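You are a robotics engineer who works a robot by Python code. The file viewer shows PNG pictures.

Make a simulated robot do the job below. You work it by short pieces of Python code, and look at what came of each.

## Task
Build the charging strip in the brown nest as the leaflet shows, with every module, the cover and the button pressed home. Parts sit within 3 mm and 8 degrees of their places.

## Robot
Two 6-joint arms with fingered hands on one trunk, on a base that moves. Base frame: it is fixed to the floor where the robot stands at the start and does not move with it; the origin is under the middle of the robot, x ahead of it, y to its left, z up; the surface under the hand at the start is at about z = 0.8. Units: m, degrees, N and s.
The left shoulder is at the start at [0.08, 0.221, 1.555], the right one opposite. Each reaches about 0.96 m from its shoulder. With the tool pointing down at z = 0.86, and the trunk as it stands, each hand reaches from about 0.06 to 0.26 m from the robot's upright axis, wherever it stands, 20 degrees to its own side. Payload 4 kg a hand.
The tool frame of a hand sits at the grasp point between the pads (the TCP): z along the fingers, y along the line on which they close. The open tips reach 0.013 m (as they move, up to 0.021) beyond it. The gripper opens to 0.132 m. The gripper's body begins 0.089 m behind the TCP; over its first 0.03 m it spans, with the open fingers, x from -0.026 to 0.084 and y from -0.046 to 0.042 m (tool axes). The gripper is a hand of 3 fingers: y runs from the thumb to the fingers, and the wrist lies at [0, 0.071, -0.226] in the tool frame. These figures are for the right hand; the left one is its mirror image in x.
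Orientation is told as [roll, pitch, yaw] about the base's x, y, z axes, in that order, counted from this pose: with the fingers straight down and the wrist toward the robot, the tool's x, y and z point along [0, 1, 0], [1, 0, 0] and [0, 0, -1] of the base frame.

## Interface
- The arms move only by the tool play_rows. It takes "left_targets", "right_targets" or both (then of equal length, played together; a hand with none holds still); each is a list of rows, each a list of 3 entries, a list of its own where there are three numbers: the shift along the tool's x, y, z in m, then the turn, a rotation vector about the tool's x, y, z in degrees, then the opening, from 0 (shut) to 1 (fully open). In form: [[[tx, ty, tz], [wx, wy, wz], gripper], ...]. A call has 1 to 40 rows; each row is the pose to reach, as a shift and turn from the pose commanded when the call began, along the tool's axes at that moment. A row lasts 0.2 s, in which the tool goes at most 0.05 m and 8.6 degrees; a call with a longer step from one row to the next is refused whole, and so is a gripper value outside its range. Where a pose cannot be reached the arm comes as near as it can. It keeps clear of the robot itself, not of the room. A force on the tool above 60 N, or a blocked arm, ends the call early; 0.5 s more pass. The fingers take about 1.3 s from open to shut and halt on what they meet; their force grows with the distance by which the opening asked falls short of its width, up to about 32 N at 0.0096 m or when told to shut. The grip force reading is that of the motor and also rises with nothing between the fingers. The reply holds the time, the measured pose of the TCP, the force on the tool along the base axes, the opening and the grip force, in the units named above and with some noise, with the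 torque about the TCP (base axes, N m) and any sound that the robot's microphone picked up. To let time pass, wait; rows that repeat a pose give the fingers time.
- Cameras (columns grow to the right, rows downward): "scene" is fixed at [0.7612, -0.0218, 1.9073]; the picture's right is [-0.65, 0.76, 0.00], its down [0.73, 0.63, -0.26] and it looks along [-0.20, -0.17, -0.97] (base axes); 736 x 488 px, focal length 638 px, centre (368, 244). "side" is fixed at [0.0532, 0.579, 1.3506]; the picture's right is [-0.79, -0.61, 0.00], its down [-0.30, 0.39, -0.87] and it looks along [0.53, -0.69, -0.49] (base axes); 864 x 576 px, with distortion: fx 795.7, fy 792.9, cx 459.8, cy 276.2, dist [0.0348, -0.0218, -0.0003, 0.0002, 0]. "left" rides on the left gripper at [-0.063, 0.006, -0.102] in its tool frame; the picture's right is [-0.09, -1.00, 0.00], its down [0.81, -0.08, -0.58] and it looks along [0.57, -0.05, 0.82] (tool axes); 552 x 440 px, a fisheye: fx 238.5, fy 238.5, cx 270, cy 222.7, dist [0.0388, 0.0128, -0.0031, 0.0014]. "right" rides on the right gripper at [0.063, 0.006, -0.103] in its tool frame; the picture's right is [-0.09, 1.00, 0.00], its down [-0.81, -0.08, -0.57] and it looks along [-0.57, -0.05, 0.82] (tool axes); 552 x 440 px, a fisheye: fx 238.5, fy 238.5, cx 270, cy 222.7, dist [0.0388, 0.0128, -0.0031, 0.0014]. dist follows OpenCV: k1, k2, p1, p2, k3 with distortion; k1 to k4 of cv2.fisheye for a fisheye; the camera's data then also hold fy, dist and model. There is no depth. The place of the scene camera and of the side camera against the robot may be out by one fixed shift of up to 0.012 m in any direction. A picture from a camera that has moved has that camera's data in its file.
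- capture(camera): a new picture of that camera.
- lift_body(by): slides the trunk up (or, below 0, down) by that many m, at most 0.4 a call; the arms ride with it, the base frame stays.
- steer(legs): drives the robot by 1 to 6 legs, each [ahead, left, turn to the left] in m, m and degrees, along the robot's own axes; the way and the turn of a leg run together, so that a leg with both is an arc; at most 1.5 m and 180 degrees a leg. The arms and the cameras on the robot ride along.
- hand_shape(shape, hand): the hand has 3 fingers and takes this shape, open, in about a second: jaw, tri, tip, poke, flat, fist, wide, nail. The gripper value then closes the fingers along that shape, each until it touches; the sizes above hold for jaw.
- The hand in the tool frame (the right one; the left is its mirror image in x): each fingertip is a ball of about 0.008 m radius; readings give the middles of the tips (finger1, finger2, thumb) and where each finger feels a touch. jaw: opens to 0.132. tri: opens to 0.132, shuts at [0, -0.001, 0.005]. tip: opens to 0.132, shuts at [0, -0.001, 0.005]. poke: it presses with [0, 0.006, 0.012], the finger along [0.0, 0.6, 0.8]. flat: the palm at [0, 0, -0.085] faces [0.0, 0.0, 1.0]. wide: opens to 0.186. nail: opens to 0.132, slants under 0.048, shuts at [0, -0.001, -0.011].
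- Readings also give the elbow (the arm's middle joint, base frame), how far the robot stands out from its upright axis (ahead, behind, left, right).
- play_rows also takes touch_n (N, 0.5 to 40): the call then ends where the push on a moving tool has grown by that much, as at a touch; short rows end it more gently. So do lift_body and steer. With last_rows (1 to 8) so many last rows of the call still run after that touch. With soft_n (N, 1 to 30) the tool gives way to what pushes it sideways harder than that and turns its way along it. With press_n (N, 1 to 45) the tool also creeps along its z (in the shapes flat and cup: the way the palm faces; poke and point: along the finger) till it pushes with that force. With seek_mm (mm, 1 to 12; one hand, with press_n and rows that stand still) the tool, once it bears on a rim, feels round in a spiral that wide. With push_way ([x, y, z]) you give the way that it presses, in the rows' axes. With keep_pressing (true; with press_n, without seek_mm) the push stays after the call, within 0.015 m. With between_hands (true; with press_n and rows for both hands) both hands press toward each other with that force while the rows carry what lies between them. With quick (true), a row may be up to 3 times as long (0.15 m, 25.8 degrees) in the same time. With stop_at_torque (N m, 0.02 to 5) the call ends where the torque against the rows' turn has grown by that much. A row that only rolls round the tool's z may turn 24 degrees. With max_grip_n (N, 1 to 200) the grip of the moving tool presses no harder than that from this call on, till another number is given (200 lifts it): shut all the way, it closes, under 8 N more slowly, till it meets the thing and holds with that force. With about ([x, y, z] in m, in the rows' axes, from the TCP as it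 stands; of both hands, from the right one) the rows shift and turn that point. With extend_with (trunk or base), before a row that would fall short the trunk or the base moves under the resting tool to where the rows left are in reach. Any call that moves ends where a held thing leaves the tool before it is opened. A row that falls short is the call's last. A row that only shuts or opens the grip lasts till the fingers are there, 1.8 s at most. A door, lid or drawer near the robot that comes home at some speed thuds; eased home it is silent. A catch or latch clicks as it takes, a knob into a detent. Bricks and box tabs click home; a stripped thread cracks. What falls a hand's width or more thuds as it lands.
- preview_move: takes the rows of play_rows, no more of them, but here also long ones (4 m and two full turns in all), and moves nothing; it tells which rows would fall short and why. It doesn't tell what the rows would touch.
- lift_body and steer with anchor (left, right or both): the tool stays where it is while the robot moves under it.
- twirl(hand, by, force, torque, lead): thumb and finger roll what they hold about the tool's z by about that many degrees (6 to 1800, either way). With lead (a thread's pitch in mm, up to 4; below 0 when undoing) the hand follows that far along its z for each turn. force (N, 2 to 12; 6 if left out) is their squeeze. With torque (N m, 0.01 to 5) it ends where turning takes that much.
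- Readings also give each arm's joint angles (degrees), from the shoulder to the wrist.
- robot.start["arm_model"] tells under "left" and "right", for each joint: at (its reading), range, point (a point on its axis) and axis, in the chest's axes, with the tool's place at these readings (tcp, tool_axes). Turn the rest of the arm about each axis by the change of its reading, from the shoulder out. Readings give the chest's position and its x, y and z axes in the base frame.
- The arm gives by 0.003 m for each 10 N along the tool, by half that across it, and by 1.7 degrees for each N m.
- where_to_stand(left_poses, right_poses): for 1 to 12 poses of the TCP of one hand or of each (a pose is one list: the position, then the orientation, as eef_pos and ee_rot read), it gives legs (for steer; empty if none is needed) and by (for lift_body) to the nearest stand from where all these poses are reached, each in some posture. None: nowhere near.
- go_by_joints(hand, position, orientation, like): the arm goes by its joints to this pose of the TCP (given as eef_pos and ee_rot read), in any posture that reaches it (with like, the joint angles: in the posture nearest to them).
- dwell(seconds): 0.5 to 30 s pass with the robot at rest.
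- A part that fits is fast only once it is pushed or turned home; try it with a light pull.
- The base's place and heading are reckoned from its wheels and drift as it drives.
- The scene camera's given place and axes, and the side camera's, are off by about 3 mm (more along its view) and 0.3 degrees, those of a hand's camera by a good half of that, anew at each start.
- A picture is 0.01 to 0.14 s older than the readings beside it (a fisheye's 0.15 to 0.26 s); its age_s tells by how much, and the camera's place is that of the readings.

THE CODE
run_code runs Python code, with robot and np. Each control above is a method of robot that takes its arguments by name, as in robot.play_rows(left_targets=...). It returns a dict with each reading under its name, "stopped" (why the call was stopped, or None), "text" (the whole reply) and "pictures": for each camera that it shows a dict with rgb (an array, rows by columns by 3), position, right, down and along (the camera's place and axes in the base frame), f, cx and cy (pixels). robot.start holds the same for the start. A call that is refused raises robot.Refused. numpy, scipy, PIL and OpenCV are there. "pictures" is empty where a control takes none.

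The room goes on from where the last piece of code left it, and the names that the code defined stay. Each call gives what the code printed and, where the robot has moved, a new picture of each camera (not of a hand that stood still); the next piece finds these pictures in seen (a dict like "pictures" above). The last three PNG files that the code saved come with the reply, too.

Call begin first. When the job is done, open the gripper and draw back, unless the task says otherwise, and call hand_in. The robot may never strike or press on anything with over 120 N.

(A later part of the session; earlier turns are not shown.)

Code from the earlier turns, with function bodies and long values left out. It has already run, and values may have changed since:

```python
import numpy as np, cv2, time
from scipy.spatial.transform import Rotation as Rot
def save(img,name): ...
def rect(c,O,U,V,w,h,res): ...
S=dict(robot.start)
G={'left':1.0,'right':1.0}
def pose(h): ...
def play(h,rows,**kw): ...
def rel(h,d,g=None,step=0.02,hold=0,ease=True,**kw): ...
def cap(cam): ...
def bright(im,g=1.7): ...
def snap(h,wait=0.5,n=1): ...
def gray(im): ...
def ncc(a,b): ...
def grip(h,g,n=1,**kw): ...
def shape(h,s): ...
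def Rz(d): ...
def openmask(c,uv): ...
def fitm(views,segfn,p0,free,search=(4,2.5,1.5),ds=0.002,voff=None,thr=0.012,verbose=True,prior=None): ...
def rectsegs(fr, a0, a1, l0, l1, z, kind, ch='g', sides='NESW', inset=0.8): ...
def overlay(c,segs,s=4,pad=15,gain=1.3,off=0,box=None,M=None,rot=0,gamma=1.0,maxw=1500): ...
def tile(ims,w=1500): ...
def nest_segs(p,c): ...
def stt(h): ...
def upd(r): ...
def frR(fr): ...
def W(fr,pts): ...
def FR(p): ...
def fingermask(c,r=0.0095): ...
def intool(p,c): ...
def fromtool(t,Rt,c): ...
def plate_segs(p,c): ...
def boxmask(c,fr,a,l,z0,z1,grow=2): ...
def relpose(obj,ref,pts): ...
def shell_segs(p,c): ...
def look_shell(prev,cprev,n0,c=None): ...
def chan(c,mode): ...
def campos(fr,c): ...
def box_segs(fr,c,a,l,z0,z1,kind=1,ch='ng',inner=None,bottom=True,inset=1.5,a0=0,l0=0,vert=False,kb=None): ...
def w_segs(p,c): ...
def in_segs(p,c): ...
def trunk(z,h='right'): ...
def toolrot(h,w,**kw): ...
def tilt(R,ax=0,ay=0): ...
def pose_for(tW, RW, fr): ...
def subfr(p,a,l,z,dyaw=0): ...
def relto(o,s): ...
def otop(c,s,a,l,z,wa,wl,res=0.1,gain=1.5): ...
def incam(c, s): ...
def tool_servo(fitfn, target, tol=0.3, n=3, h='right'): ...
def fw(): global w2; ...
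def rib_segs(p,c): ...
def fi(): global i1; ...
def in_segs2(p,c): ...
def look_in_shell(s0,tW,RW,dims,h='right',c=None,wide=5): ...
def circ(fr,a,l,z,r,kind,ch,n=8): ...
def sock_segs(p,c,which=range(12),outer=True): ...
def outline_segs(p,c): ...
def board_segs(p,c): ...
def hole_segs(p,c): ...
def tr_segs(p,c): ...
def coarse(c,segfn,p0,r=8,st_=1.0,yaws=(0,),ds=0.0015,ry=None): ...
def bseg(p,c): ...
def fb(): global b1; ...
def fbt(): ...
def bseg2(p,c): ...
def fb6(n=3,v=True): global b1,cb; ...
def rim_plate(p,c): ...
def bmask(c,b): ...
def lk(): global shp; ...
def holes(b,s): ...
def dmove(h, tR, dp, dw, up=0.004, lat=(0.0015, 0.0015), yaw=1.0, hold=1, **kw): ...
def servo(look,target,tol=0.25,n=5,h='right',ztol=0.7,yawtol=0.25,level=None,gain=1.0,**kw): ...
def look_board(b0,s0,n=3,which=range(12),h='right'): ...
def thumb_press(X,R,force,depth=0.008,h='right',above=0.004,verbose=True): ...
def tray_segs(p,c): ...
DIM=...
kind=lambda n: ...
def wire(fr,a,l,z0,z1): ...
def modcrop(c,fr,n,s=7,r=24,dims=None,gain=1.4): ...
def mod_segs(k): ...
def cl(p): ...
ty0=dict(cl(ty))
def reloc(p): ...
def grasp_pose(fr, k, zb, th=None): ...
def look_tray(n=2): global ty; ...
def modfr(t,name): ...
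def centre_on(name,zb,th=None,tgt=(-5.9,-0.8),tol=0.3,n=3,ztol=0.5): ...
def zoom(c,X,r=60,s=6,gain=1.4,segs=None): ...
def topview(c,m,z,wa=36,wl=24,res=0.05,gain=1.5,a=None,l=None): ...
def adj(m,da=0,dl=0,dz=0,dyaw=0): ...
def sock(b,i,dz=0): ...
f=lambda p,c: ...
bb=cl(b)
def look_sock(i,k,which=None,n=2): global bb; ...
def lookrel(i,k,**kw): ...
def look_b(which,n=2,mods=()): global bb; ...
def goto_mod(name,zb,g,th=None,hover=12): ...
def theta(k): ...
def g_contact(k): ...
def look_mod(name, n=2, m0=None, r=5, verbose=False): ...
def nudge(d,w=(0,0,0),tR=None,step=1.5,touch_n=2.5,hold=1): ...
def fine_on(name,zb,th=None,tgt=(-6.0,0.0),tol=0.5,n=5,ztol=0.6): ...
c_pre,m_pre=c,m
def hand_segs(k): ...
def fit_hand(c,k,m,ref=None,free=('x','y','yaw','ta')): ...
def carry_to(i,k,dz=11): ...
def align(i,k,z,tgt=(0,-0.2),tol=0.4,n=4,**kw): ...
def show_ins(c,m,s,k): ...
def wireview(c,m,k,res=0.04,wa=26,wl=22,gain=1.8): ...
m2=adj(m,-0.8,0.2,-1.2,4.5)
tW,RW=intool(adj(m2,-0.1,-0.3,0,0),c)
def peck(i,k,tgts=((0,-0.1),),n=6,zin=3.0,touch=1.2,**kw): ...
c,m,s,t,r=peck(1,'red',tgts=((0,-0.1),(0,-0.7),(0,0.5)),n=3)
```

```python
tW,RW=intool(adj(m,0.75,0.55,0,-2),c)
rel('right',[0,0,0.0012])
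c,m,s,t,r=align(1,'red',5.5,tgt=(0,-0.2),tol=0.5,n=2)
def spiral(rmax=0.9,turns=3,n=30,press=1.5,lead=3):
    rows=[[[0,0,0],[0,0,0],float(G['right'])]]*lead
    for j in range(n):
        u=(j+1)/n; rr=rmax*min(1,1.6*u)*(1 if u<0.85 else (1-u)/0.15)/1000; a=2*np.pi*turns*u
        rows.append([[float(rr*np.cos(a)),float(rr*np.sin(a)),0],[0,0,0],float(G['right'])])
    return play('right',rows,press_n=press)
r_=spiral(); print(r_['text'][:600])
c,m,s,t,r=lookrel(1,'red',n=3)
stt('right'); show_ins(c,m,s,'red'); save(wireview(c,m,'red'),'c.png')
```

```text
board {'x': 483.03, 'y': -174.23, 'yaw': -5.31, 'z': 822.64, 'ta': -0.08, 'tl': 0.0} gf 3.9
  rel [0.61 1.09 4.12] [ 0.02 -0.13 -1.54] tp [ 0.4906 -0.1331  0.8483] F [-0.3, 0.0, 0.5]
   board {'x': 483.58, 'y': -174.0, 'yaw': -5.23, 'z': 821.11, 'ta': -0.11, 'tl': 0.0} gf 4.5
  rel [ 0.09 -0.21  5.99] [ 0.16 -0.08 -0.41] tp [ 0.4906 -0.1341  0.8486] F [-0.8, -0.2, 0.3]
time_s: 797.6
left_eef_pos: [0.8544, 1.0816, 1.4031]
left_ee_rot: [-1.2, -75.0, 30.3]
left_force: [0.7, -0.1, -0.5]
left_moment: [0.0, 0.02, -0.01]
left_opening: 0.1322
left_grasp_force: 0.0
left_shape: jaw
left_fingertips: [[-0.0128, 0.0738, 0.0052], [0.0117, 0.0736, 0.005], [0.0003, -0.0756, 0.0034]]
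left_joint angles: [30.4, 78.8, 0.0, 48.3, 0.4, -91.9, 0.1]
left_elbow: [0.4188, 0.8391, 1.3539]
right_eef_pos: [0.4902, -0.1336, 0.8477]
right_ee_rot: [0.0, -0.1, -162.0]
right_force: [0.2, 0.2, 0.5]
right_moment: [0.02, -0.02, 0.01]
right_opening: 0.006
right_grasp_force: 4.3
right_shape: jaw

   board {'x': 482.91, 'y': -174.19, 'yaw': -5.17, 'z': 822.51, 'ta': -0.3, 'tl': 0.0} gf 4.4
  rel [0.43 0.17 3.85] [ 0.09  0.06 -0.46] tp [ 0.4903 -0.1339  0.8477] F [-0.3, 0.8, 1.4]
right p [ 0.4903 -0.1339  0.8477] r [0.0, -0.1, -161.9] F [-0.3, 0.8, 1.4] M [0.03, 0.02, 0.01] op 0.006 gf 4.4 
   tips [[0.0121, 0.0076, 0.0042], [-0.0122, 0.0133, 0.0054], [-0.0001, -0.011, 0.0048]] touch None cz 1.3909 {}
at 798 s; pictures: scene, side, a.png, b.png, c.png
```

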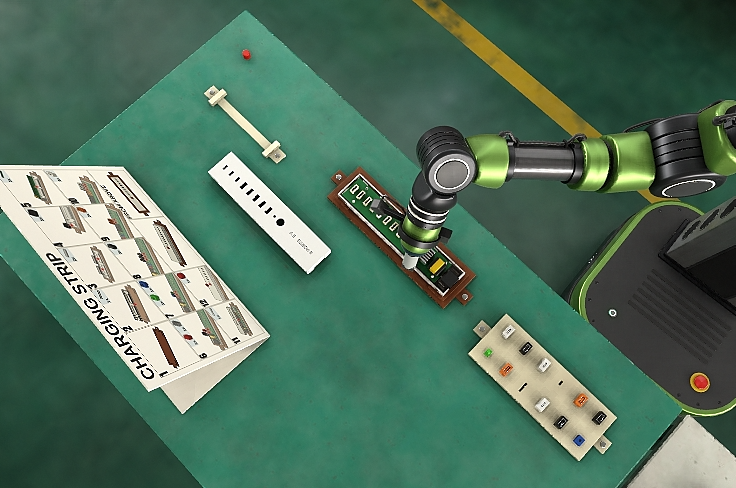

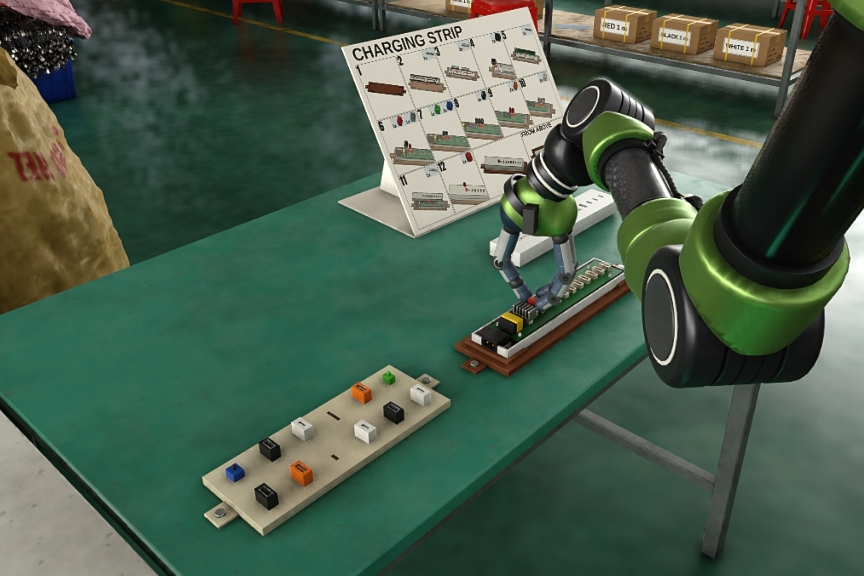

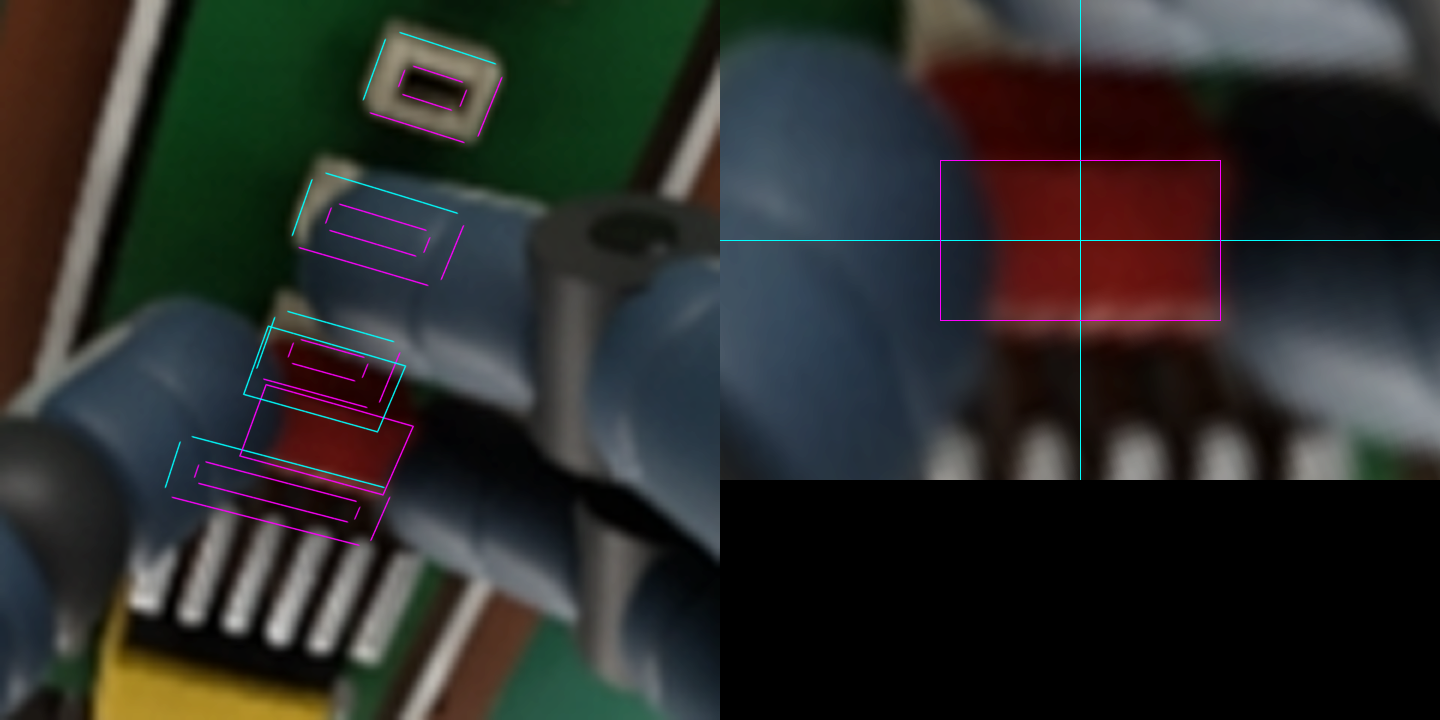

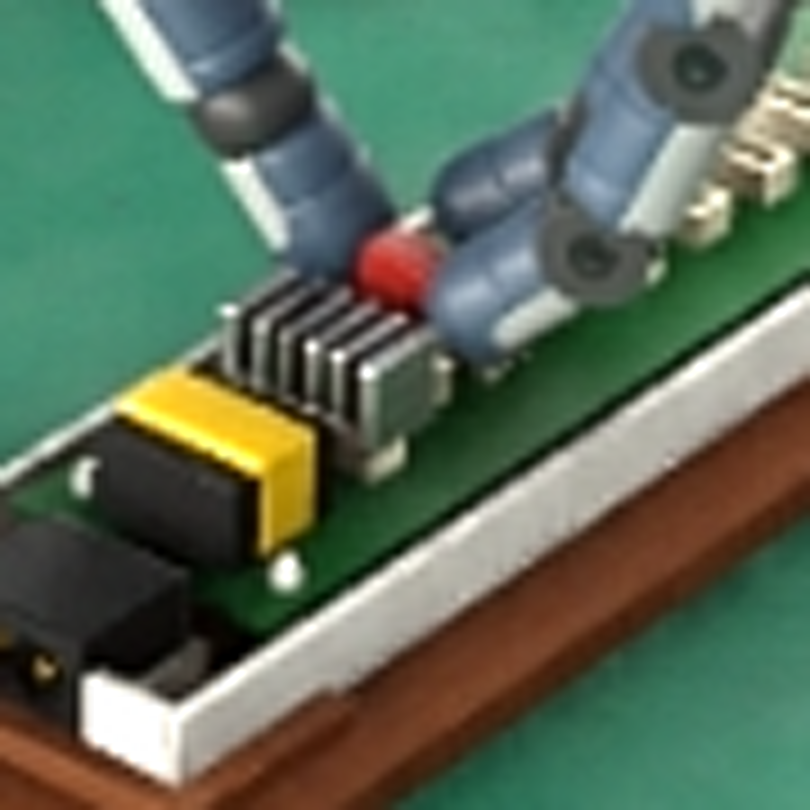

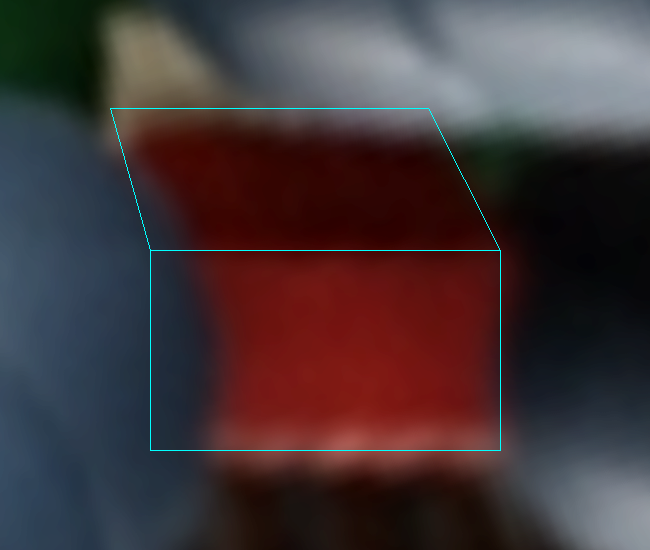

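```python
sd=dict(cap('side')); acc=sd['rgb'].astype(np.float32)
for i in range(5): acc+=cap('side')['rgb']
sd['rgb']=(acc/6).astype(np.uint8)
t00=ty0
sc=dict(cap('scene')); acc=sc['rgb'].astype(np.float32)
for i in range(5): acc+=cap('scene')['rgb']
sc['rgb']=(acc/6).astype(np.uint8)
ims=[]
for cam in (sd,sc):
    for n in ('sink','red'):
        ims.append(topview(cam,modfr(t00,n),0,wa=44,wl=30,res=0.06,gain=1.0))
save(tile(ims),'a.png')
```

```text
at 798 s; pictures: a.png
```

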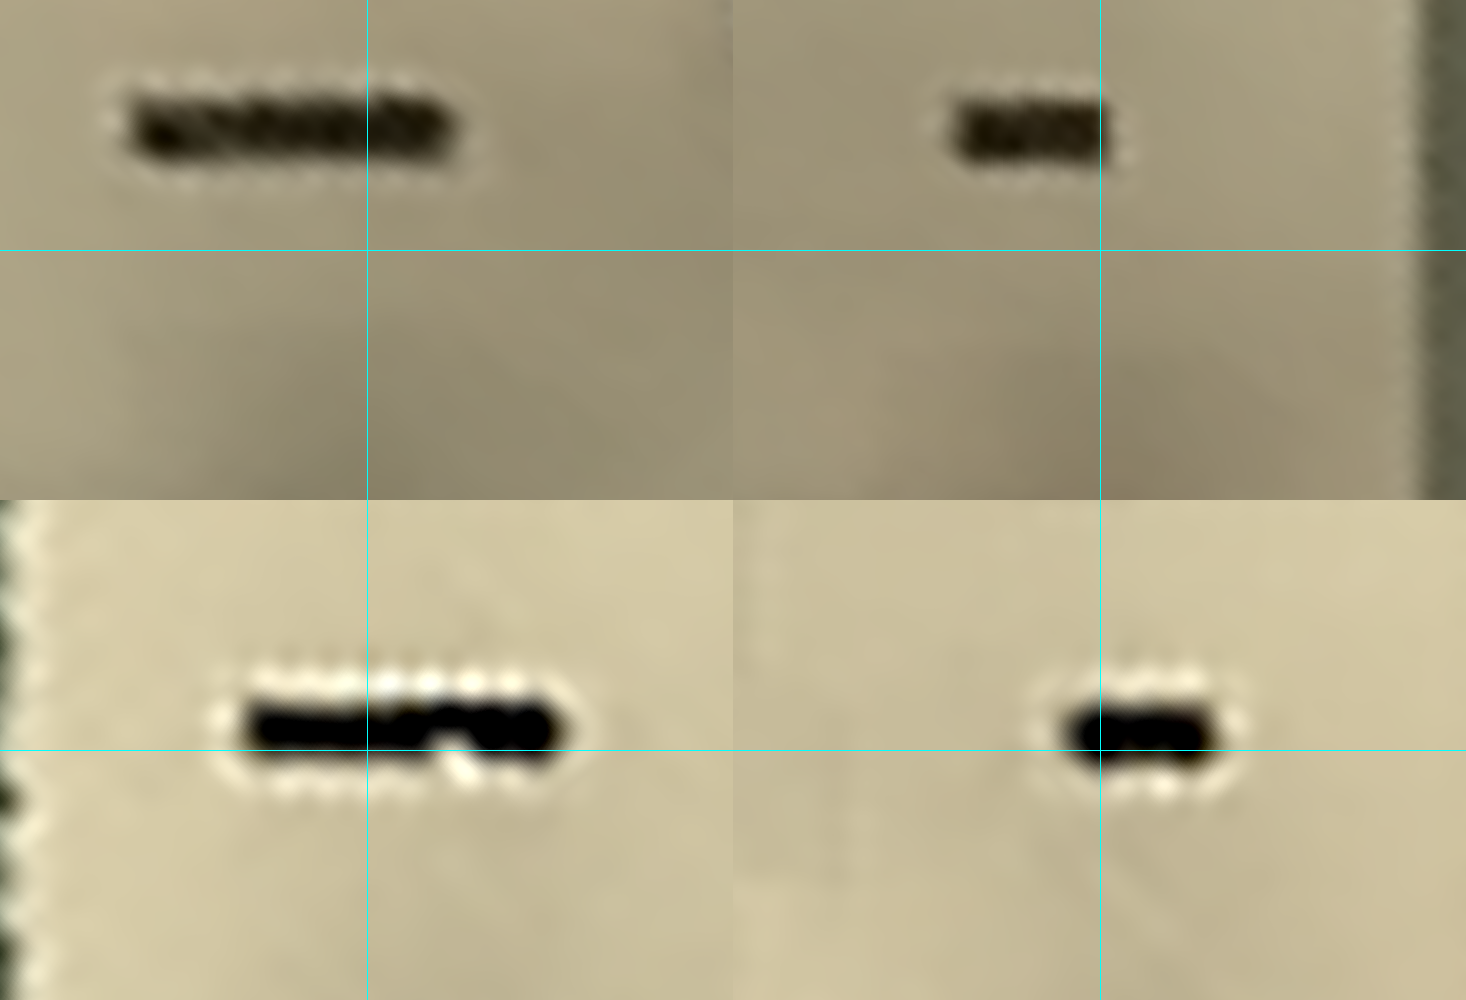

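```python
from scipy.ndimage import gaussian_filter1d
def rectm(c,m,z,wa,wl,res=0.1):
    fr=FR(m); R=frR(fr); O=W(fr,[wa/2,-wl/2,z])
    im=rect(c,O,-R[:,0],R[:,1],wa/1000,wl/1000,res/1000).astype(float)
    A=wa/2-(np.arange(im.shape[1])+0.0)*res; L=-wl/2+(np.arange(im.shape[0])+0.0)*res
    return im,A,L
def edge1(prof,x,x0,w,sg):
    g=np.gradient(gaussian_filter1d(prof,2))*sg; m=np.abs(x-x0)<w; gg=np.where(m,g,0); j=gg.argmax()
    k=(np.abs(x-x[j])<0.9)&(g>0.4*g[j]); return (x[k]*g[k]).sum()/g[k].sum(),g[j]
def meas_col(c,m,k,col,aoff=0.0,loff=(0,0,0),verbose=True):
    a,l,h=DIM[k]; im,A,L=rectm(c,m,h,2*a+10,2*l+20)
    ch=im@np.array(col)
    row=ch[(L>-l*0.4)&(L<l*0.5)].mean(0)
    aL=edge1(row,A,a-2,2.5,1)[0]; aR=edge1(row,A,-a+0.5,2.5,-1)[0]
    cp=campos(FR(m),c); s=(cp[2]-h)/cp[2]; lb=cp[1]+(-l-cp[1])*s; ab=cp[0]*(1-s)
    out=[]
    for a0,a1 in((0.5,a-3),(-a+2.5,-0.5)):
        colm=ch[:,(A>a0)&(A<a1)].mean(1); out.append((edge1(colm,L,-l,2,1)[0]+l,edge1(colm,L,l,2,-1)[0]-l,(a0+a1)/2))
    out=np.array(out); yaw=np.degrees((out[0,:2].mean()-out[1,:2].mean())/(out[0,2]-out[1,2]))
    bot=edge1((im@np.array(col))[:,(A>ab+1)&(A<ab+a*s-2)].mean(1),L,lb,1.5,1)[0]-lb
    r=dict(a=(aL+aR)/2-aoff,near=out[:,0].mean()-loff[0],far=out[:,1].mean()-loff[1],bot=bot-loff[2],yaw=yaw,w=aL-aR)
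    if verbose: print('   hand',{k:round(v,2) for k,v in r.items()})
    return r
COLR=(1,-0.7,-0.3)
meas_col(c_pre,adj(m_pre,0.1,0,0,3),'red',COLR)
meas_col(c,m,'red',COLR)
```

```text
hand {'a': np.float64(0.32), 'near': np.float64(0.2), 'far': np.float64(0.05), 'bot': np.float64(0.36), 'yaw': np.float64(-1.12), 'w': np.float64(14.0)}
   hand {'a': np.float64(-1.28), 'near': np.float64(0.1), 'far': np.float64(0.35), 'bot': np.float64(0.59), 'yaw': np.float64(-2.06), 'w': np.float64(10.96)}
at 798 s; pictures: none, as the robot has not moved
```

```python
TRACK={'red':lambda c,m: (lambda r:(r['a'],0.25*(r['near']+r['far'])+0.5*r['bot'],r['yaw']))(meas_col(c,m,'red',COLR,aoff=-0.36,loff=(0.15,0.1,0.3),verbose=False))}
def lookrel(i,k,track=True,**kw):
    global tW,RW
    c,m,s=look_sock(i,k,**kw); d=None
    if track and k in TRACK:
        d=np.array(TRACK[k](c,m)); d=np.clip(d,[-2,-1.5,-4],[2,1.5,4]); m=adj(m,d[0],d[1],0,0.5*d[2]); tW,RW=intool(m,c)
    t,r=relto(m,s); print('  rel',t.round(2),'yaw',r[2].round(1),'drift',None if d is None else d.round(2),'gf',S['right_grasp_force'],'F',S['right_force'],'fit',s['_n'],round(s['_e'],2)); return c,m,s,t,r
def look_sock(i,k,which=None,n=2):
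    global bb
    c=fingermask(snap('right',n=n)); m=fromtool(tW,RW,c); a,l,h=DIM[k]; c['mask']|=boxmask(c,FR(m),a,l,0,h)
    wh=which if which is not None else range(i+1,12)
    f=lambda p,c: sock_segs(p,c,wh)
    b=coarse(c,f,bb,r=2); b=fitm([c],f,b,['x','y','yaw','z','ta'],search=(2,1.5,1),ds=0.0007,verbose=False)
    bb=cl(b); s=sock(b,i); s['_n']=b['_n']; s['_e']=b['_e']; s['b']=b
    return c,m,s
def peck2(i,k,tgts=((0,-0.2),),n=4,zin=2.8,touch=3,zh=5.6,**kw):
    for it in range(n):
        c,m,s,t,r=align(i,k,zh,tgt=tgts[it%len(tgts)],tol=0.35,n=3,**kw)
        rel('right',[0,0,-(t[2]+0.5)/1000],step=0.0006,ease=False,touch_n=touch)
        c,m,s,t,r=lookrel(i,k,**kw)
        if t[2]<zin: print('IN'); return c,m,s,t,r
        print(' rim at',t.round(2)); rel('right',[0,0,0.0015],hold=1)
    print('NOT IN'); return c,m,s,t,r
rel('right',[0,0,0.0018],hold=1)
c,m,s,t,r=peck2(1,'red',n=3)
stt('right'); show_ins(c,m,s,'red'); save(wireview(c,m,'red'),'c.png')
```

```text
rel [-0.29 -0.13  4.23] yaw -1.5 drift [-0.7   0.01 -2.16] gf 3.8 F [-0.2, 0.7, -0.2] fit 304 0.17
  rel [-0.18 -0.02  6.74] yaw 0.5 drift [ 0.04 -0.26  0.86] gf 4.0 F [-0.8, 0.4, -0.5] fit 328 0.17
  rel [-0.39  0.03  5.44] yaw 0.4 drift [ 0.05  0.23 -0.14] gf 4.1 F [-0.5, 0.6, 0.1] fit 318 0.16
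  rel [0.27 0.12 5.39] yaw 0.5 drift [-0.08 -0.07  0.04] gf 3.9 F [-0.6, 0.6, 0.8] fit 322 0.17
STOPPED: stopped in row 8 (right hand): the force on the tool changed by as much as was asked; the commanded pose now lies on the row's line, as far along as the tool got
  rel [ 0.31 -0.24  3.99] yaw -0.6 drift [-0.07  0.06 -2.06] gf 4.5 F [-0.7, 0.0, 1.7] fit 314 0.19
 rim at [ 0.31 -0.24  3.99]
  rel [ 0.03 -0.12  4.29] yaw -1.6 drift [ 0.11 -0.07 -2.14] gf 3.8 F [0.5, -0.9, -0.4] fit 313 0.18
  rel [ 0.81 -0.11  5.92] yaw 1.3 drift [ 0.03 -0.01  2.71] gf 4.4 F [-0.5, -1.1, 0.2] fit 348 0.18
  rel [0.49 0.05 6.33] yaw 0.5 drift [-0.   -0.06  0.51] gf 4.1 F [-0.1, 0.5, 0.1] fit 353 0.17
  rel [-0.8  -0.14  5.51] yaw 1.6 drift [-0.05  0.2   2.11] gf 3.8 F [0.6, 0.5, -1.1] fit 323 0.17
STOPPED: stopped in row 9 (right hand): the force on the tool changed by as much as was asked; the commanded pose now lies on the row's line, as far along as the tool got
  rel [-0.44  0.01  3.41] yaw 1.3 drift [-0.1   0.38 -0.54] gf 4.2 F [0.7, 0.0, 1.3] fit 316 0.18
 rim at [-0.44  0.01  3.41]
  rel [-0.52 -0.05  4.47] yaw 1.1 drift [ 0.2  -0.37 -0.16] gf 3.9 F [-0.2, 0.1, -0.9] fit 334 0.18
  rel [ 0.22 -0.03  5.33] yaw -0.5 drift [-0.1   0.09 -0.89] gf 4.0 F [-0.2, 0.5, 0.3] fit 314 0.18
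STOPPED: stopped in row 9 (right hand): the force on the tool changed by as much as was asked; the commanded pose now lies on the row's line, as far along as the tool got
  rel [-0.6  -0.    3.44] yaw -0.9 drift [-0.08  0.28 -0.81] gf 4.4 F [0.5, 0.6, 0.5] fit 307 0.19
 rim at [-0.6  -0.    3.44]
NOT IN
right p [ 0.4905 -0.1348  0.847 ] r [-0.3, 0.2, -161.2] F [-0.1, -0.1, 0.1] M [-0.01, 0.01, -0.02] op 0.0056 gf 3.8 
   tips [[0.0121, 0.0076, 0.0042], [-0.0122, 0.0133, 0.0054], [-0.0004, -0.0119, 0.0029]] touch [None, [-0.0091, 0.0074, 0.0059], [-0.0028, -0.0054, 0.0043]] cz 1.3909 {}
at 819 s; pictures: scene, side, a.png, b.png, c.png
```

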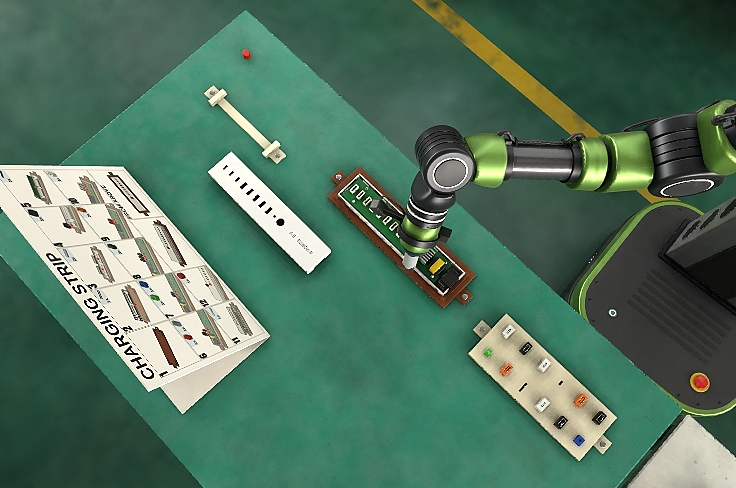

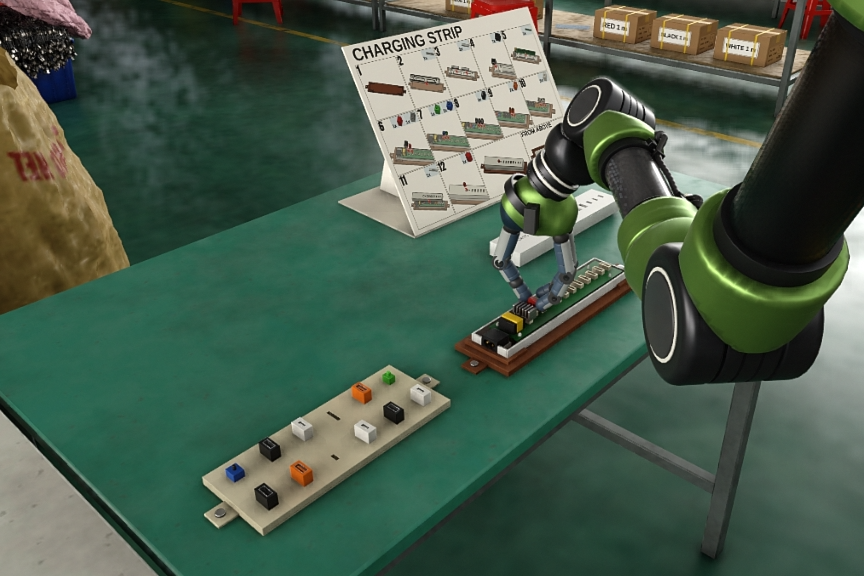

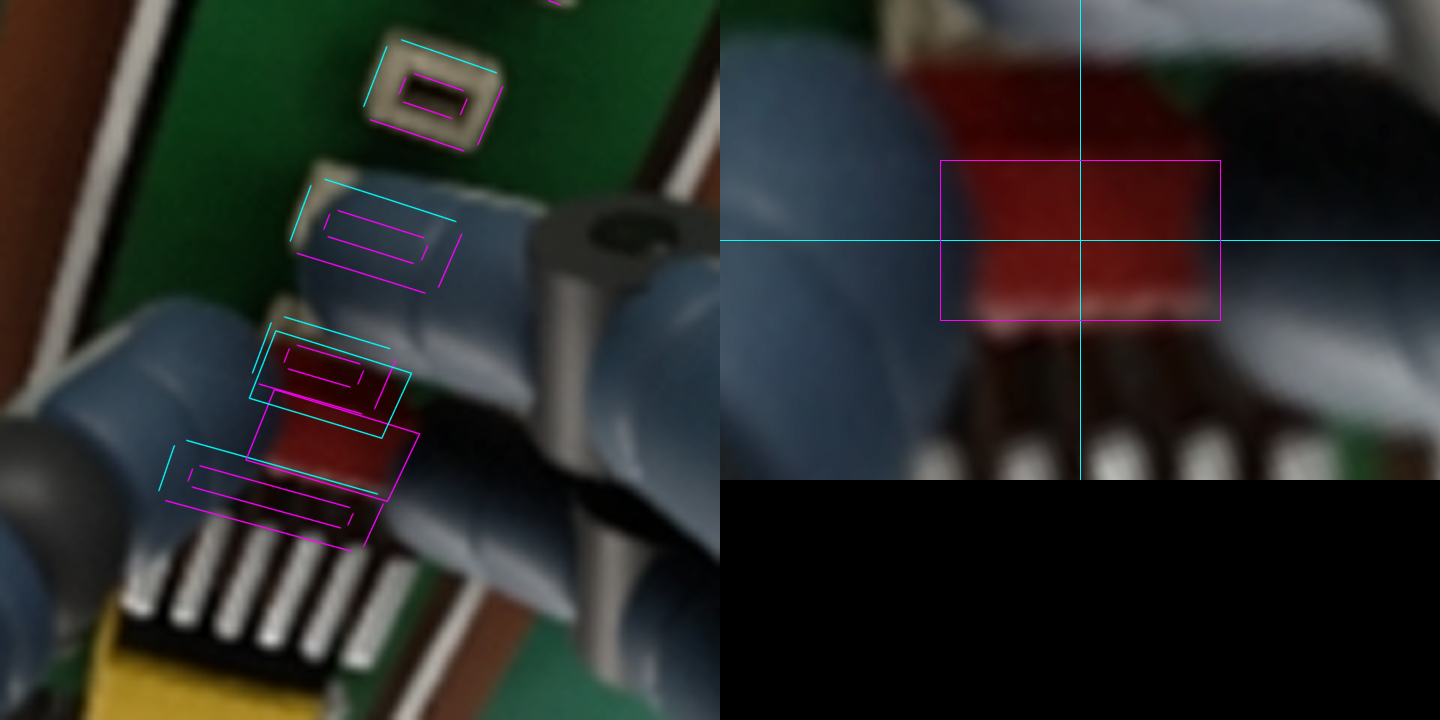

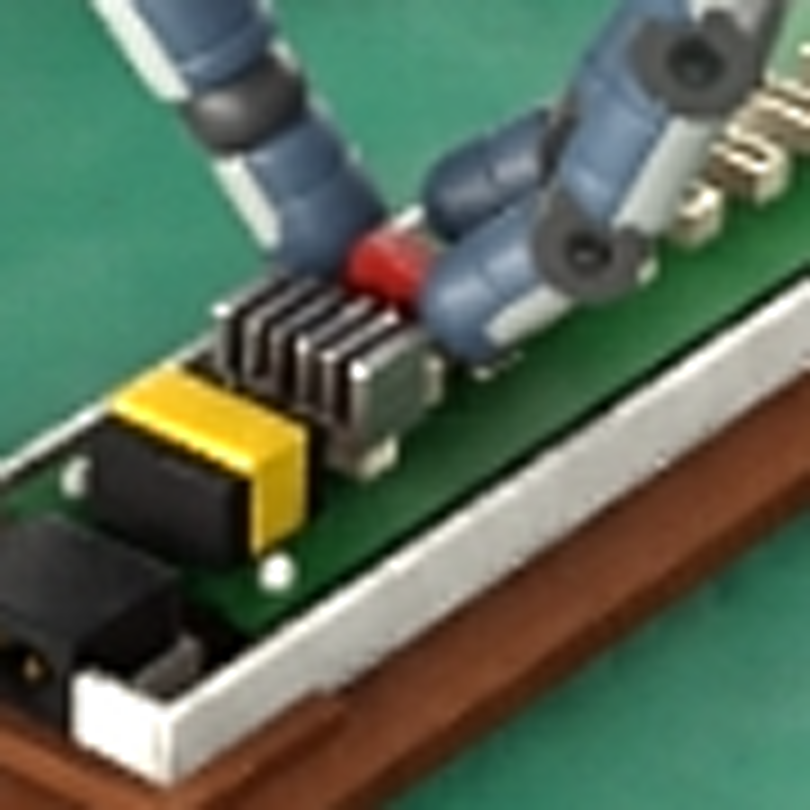

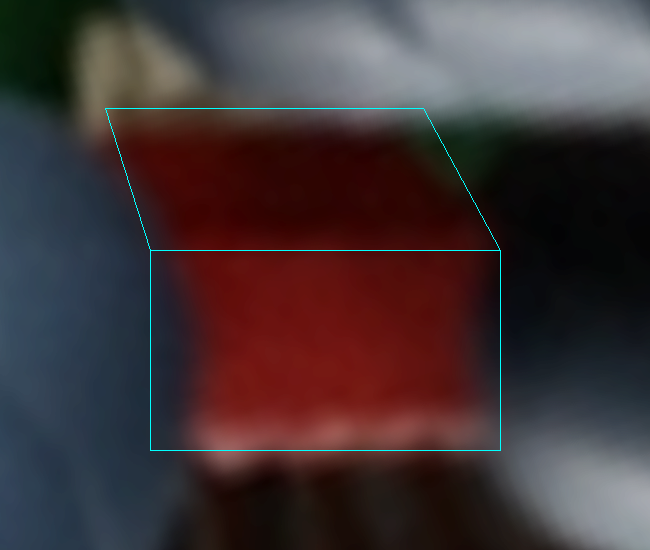

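```python
def meas5(c,m,k,col,ref=None):
    a,l,h=DIM[k]; im,A,L=rectm(c,m,h,2*a+12,2*l+22); ch=im@np.array(col)
    r=meas_col(c,m,k,col,verbose=False)
    cp=campos(FR(m),c); z=0.3*h; s=(cp[2]-h)/(cp[2]-z); lz=cp[1]+(-l-cp[1])*s; az=cp[0]+(-a-cp[0])*s
    r['up']=edge1(ch[np.abs(L-lz)<0.7].mean(0),A,az,2,-1)[0]-az
    r['k']=-cp[1]/(cp[2]-h)
    return r
rp=meas5(c_pre,adj(m_pre,0.4,0,0,2.5),'red',COLR); print({k:round(v,2) for k,v in rp.items()})
def solve5(r,k,ref):
    a,l,h=DIM[k]; kk=r['k']
    y=np.array([r['near']-ref['near'],r['far']-ref['far'],r['bot']-ref['bot'],0]); M=np.array([[1,-h-kk*l],[1,-h+kk*l],[1,-kk*l],[0,0.8]])
    l0,t=np.linalg.lstsq(M,y,rcond=None)[0]
    at=r['a']-ref['a']; ab=r['up']-ref['up']; rr=0.6*(at-ab)/(0.7*h); a0=(at+ab)/2-rr*0.65*h
    return a0,l0,r['yaw']-ref['yaw'],np.degrees(t),np.degrees(rr)
def adj5(m,da,dl,dyaw,ta,tl,dz=0):
    o=W(FR(m),[da,dl,dz])*1000; R=frR(FR(m))@Rot.from_euler('xyz',[ta,tl,dyaw],degrees=True).as_matrix()
    e=Rot.from_matrix(R).as_euler('xyz',degrees=True); return dict(x=o[0],y=o[1],z=o[2],yaw=e[2],ta=e[0],tl=e[1])
REFR={**rp,'a':-0.3,'yaw':0}
TRACK={'red':lambda c,m: solve5(meas5(c,m,'red',COLR),'red',REFR)}
def lookrel(i,k,track=True,gain=0.8,**kw):
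    global tW,RW
    c,m,s=look_sock(i,k,**kw); d=None
    if track and k in TRACK:
        d=np.array(TRACK[k](c,m)); d=np.clip(d,[-2,-1.5,-4,-7,-5],[2,1.5,4,7,5]); m=adj5(m,*(d*[1,gain,0.5,gain,gain])); tW,RW=intool(m,c)
    t,r=relto(m,s); tip=relto(adj(m,0,0,-4.3),s)[0]; t=np.r_[tip[:2],t[2]]
    print('  tip',t.round(2),'rot',r.round(1),'drift',None if d is None else d.round(2),'gf',S['right_grasp_force'],'F',S['right_force'],'fit',s['_n'],round(s['_e'],2)); return c,m,s,t,r
for j in range(3): c,m,s,t,r=lookrel(1,'red',n=3)
save(wireview(c,m,'red'),'c.png')
```

```text
{'a': np.float64(0.02), 'near': np.float64(0.2), 'far': np.float64(0.13), 'bot': np.float64(0.5), 'yaw': np.float64(-0.03), 'w': np.float64(14.0), 'up': np.float64(0.38), 'k': np.float64(0.61)}
  tip [-0.16  0.5   4.15] rot [ 1.5 -0.8 -0.7] drift [ 0.27 -0.19  0.52  1.42 -0.88] gf 3.6 F [-0.2, 0.7, 0.8] fit 306 0.16
  tip [0.21 0.27 4.13] rot [ 1.1 -1.9 -0.2] drift [ 0.24 -0.22  1.2  -0.57 -1.46] gf 3.7 F [0.2, -0.1, -0.6] fit 307 0.16
  tip [ 0.47 -0.08  4.52] rot [-0.1 -2.6 -0.3] drift [ 0.1  -0.29 -0.07 -1.47 -0.78] gf 4.0 F [0.1, 0.6, -0.9] fit 303 0.17
at 821 s; pictures: scene, side, c.png
```

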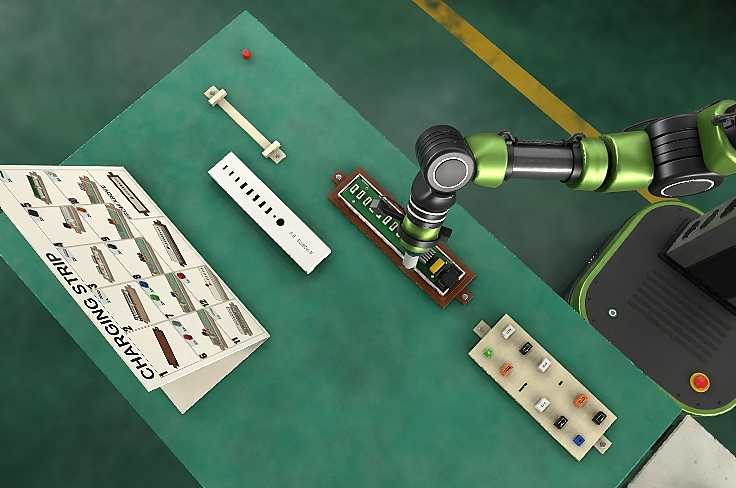

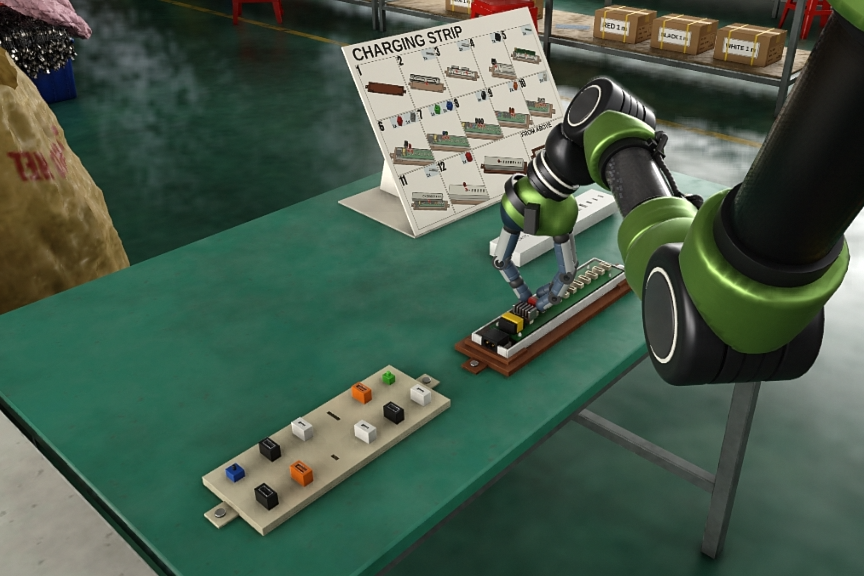

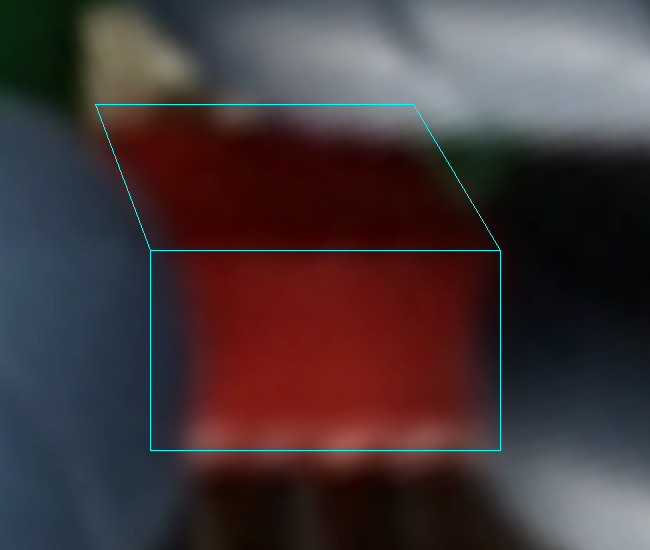

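```python
def align5(i,k,z,tgt=(0,0),rot=(0,0,0),tol=0.4,n=4,**kw):
    for it in range(n+1):
        c,m,s,t,r=lookrel(i,k,**kw); e=np.r_[tgt,z]-t; w=np.array(rot)-r
        if (np.abs(e[:2]).max()<tol and abs(e[2])<0.9 and (it>0 or np.abs(w).max()<2)) or it==n: return c,m,s,t,r
        if abs(e[2])<0.6: e[2]=0
        big=np.abs(e[:2]).max()>1.2; e[:2]*=1 if big else 0.7
        w=np.where(np.abs(w)>(1.2 if it==0 else 3),w,0); Rs=Rz(s['yaw']); O=W(FR(m),[0,0,-4.3]); dR=Rot.from_rotvec(Rs@np.radians(w))
        d=Rs@e/1000+(dR.apply(c['tp']-O)-(c['tp']-O))
        nudge(d,dR.as_rotvec(degrees=True),c['tR'],touch_n=2)
def drag(s,path,press=1.2,lead=4,step=0.25):
    tR=pose('right')[1]; Rs=Rz(s['yaw']); pts=[np.zeros(2)]*lead; p=np.zeros(2)
    for q in path:
        if np.isscalar(q): pts+=[p]*q; continue
        q=np.array(q,float); N=max(1,int(np.ceil(np.linalg.norm(q-p)/step))); pts+=[p+(q-p)*(j+1)/N for j in range(N)]; p=q
    rows=[[list(map(float,tR.T@Rs@np.r_[x,0]/1000)),[0,0,0],float(G['right'])] for x in pts][:40]
    return play('right',rows,press_n=press,push_way=list(map(float,tR.T@[0,0,-1.])))
rel('right',[0,0,0.002],hold=1)
c,m,s,t,r=align5(1,'red',6.0,tgt=(0.9,0.6),rot=(0,-7,0),gain=0.5)
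drag(s,[(-2.2,-1.9),4,(-1.1,-0.9),5])
c,m,s,t,r=lookrel(1,'red',n=3)
stt('right'); show_ins(c,m,s,'red'); save(wireview(c,m,'red'),'c.png')
```

```text
tip [ 0.61 -0.76  6.38] rot [-0.3 -2.6 -1. ] drift [-0.03 -0.06 -1.6  -0.43 -0.01] gf 3.9 F [-0.3, 0.2, -0.6] fit 319 0.16
  tip [0.64 0.42 6.4 ] rot [-1.4 -6.3 -1.3] drift [-0.35 -0.45 -0.44 -1.95  1.11] gf 3.9 F [-0.3, -0.3, 0.4] fit 342 0.19
  tip [1.27 0.   3.62] rot [-0.1 -8.4 -2.7] drift [ 0.91  0.63 -2.95  1.49 -2.74] gf 3.8 F [0.7, 0.2, 0.7] fit 306 0.16
right p [ 0.4887 -0.1348  0.8479] r [1.6, 3.7, -160.9] F [0.7, 0.2, 0.7] M [-0.01, -0.01, 0.03] op 0.0058 gf 3.8 
   tips [[0.0121, 0.0076, 0.0042], [-0.0122, 0.0133, 0.0054], [-0.0004, -0.0119, 0.0029]] touch None cz 1.3909 {}
at 830 s; pictures: scene, right, side, a.png, b.png, c.png
```

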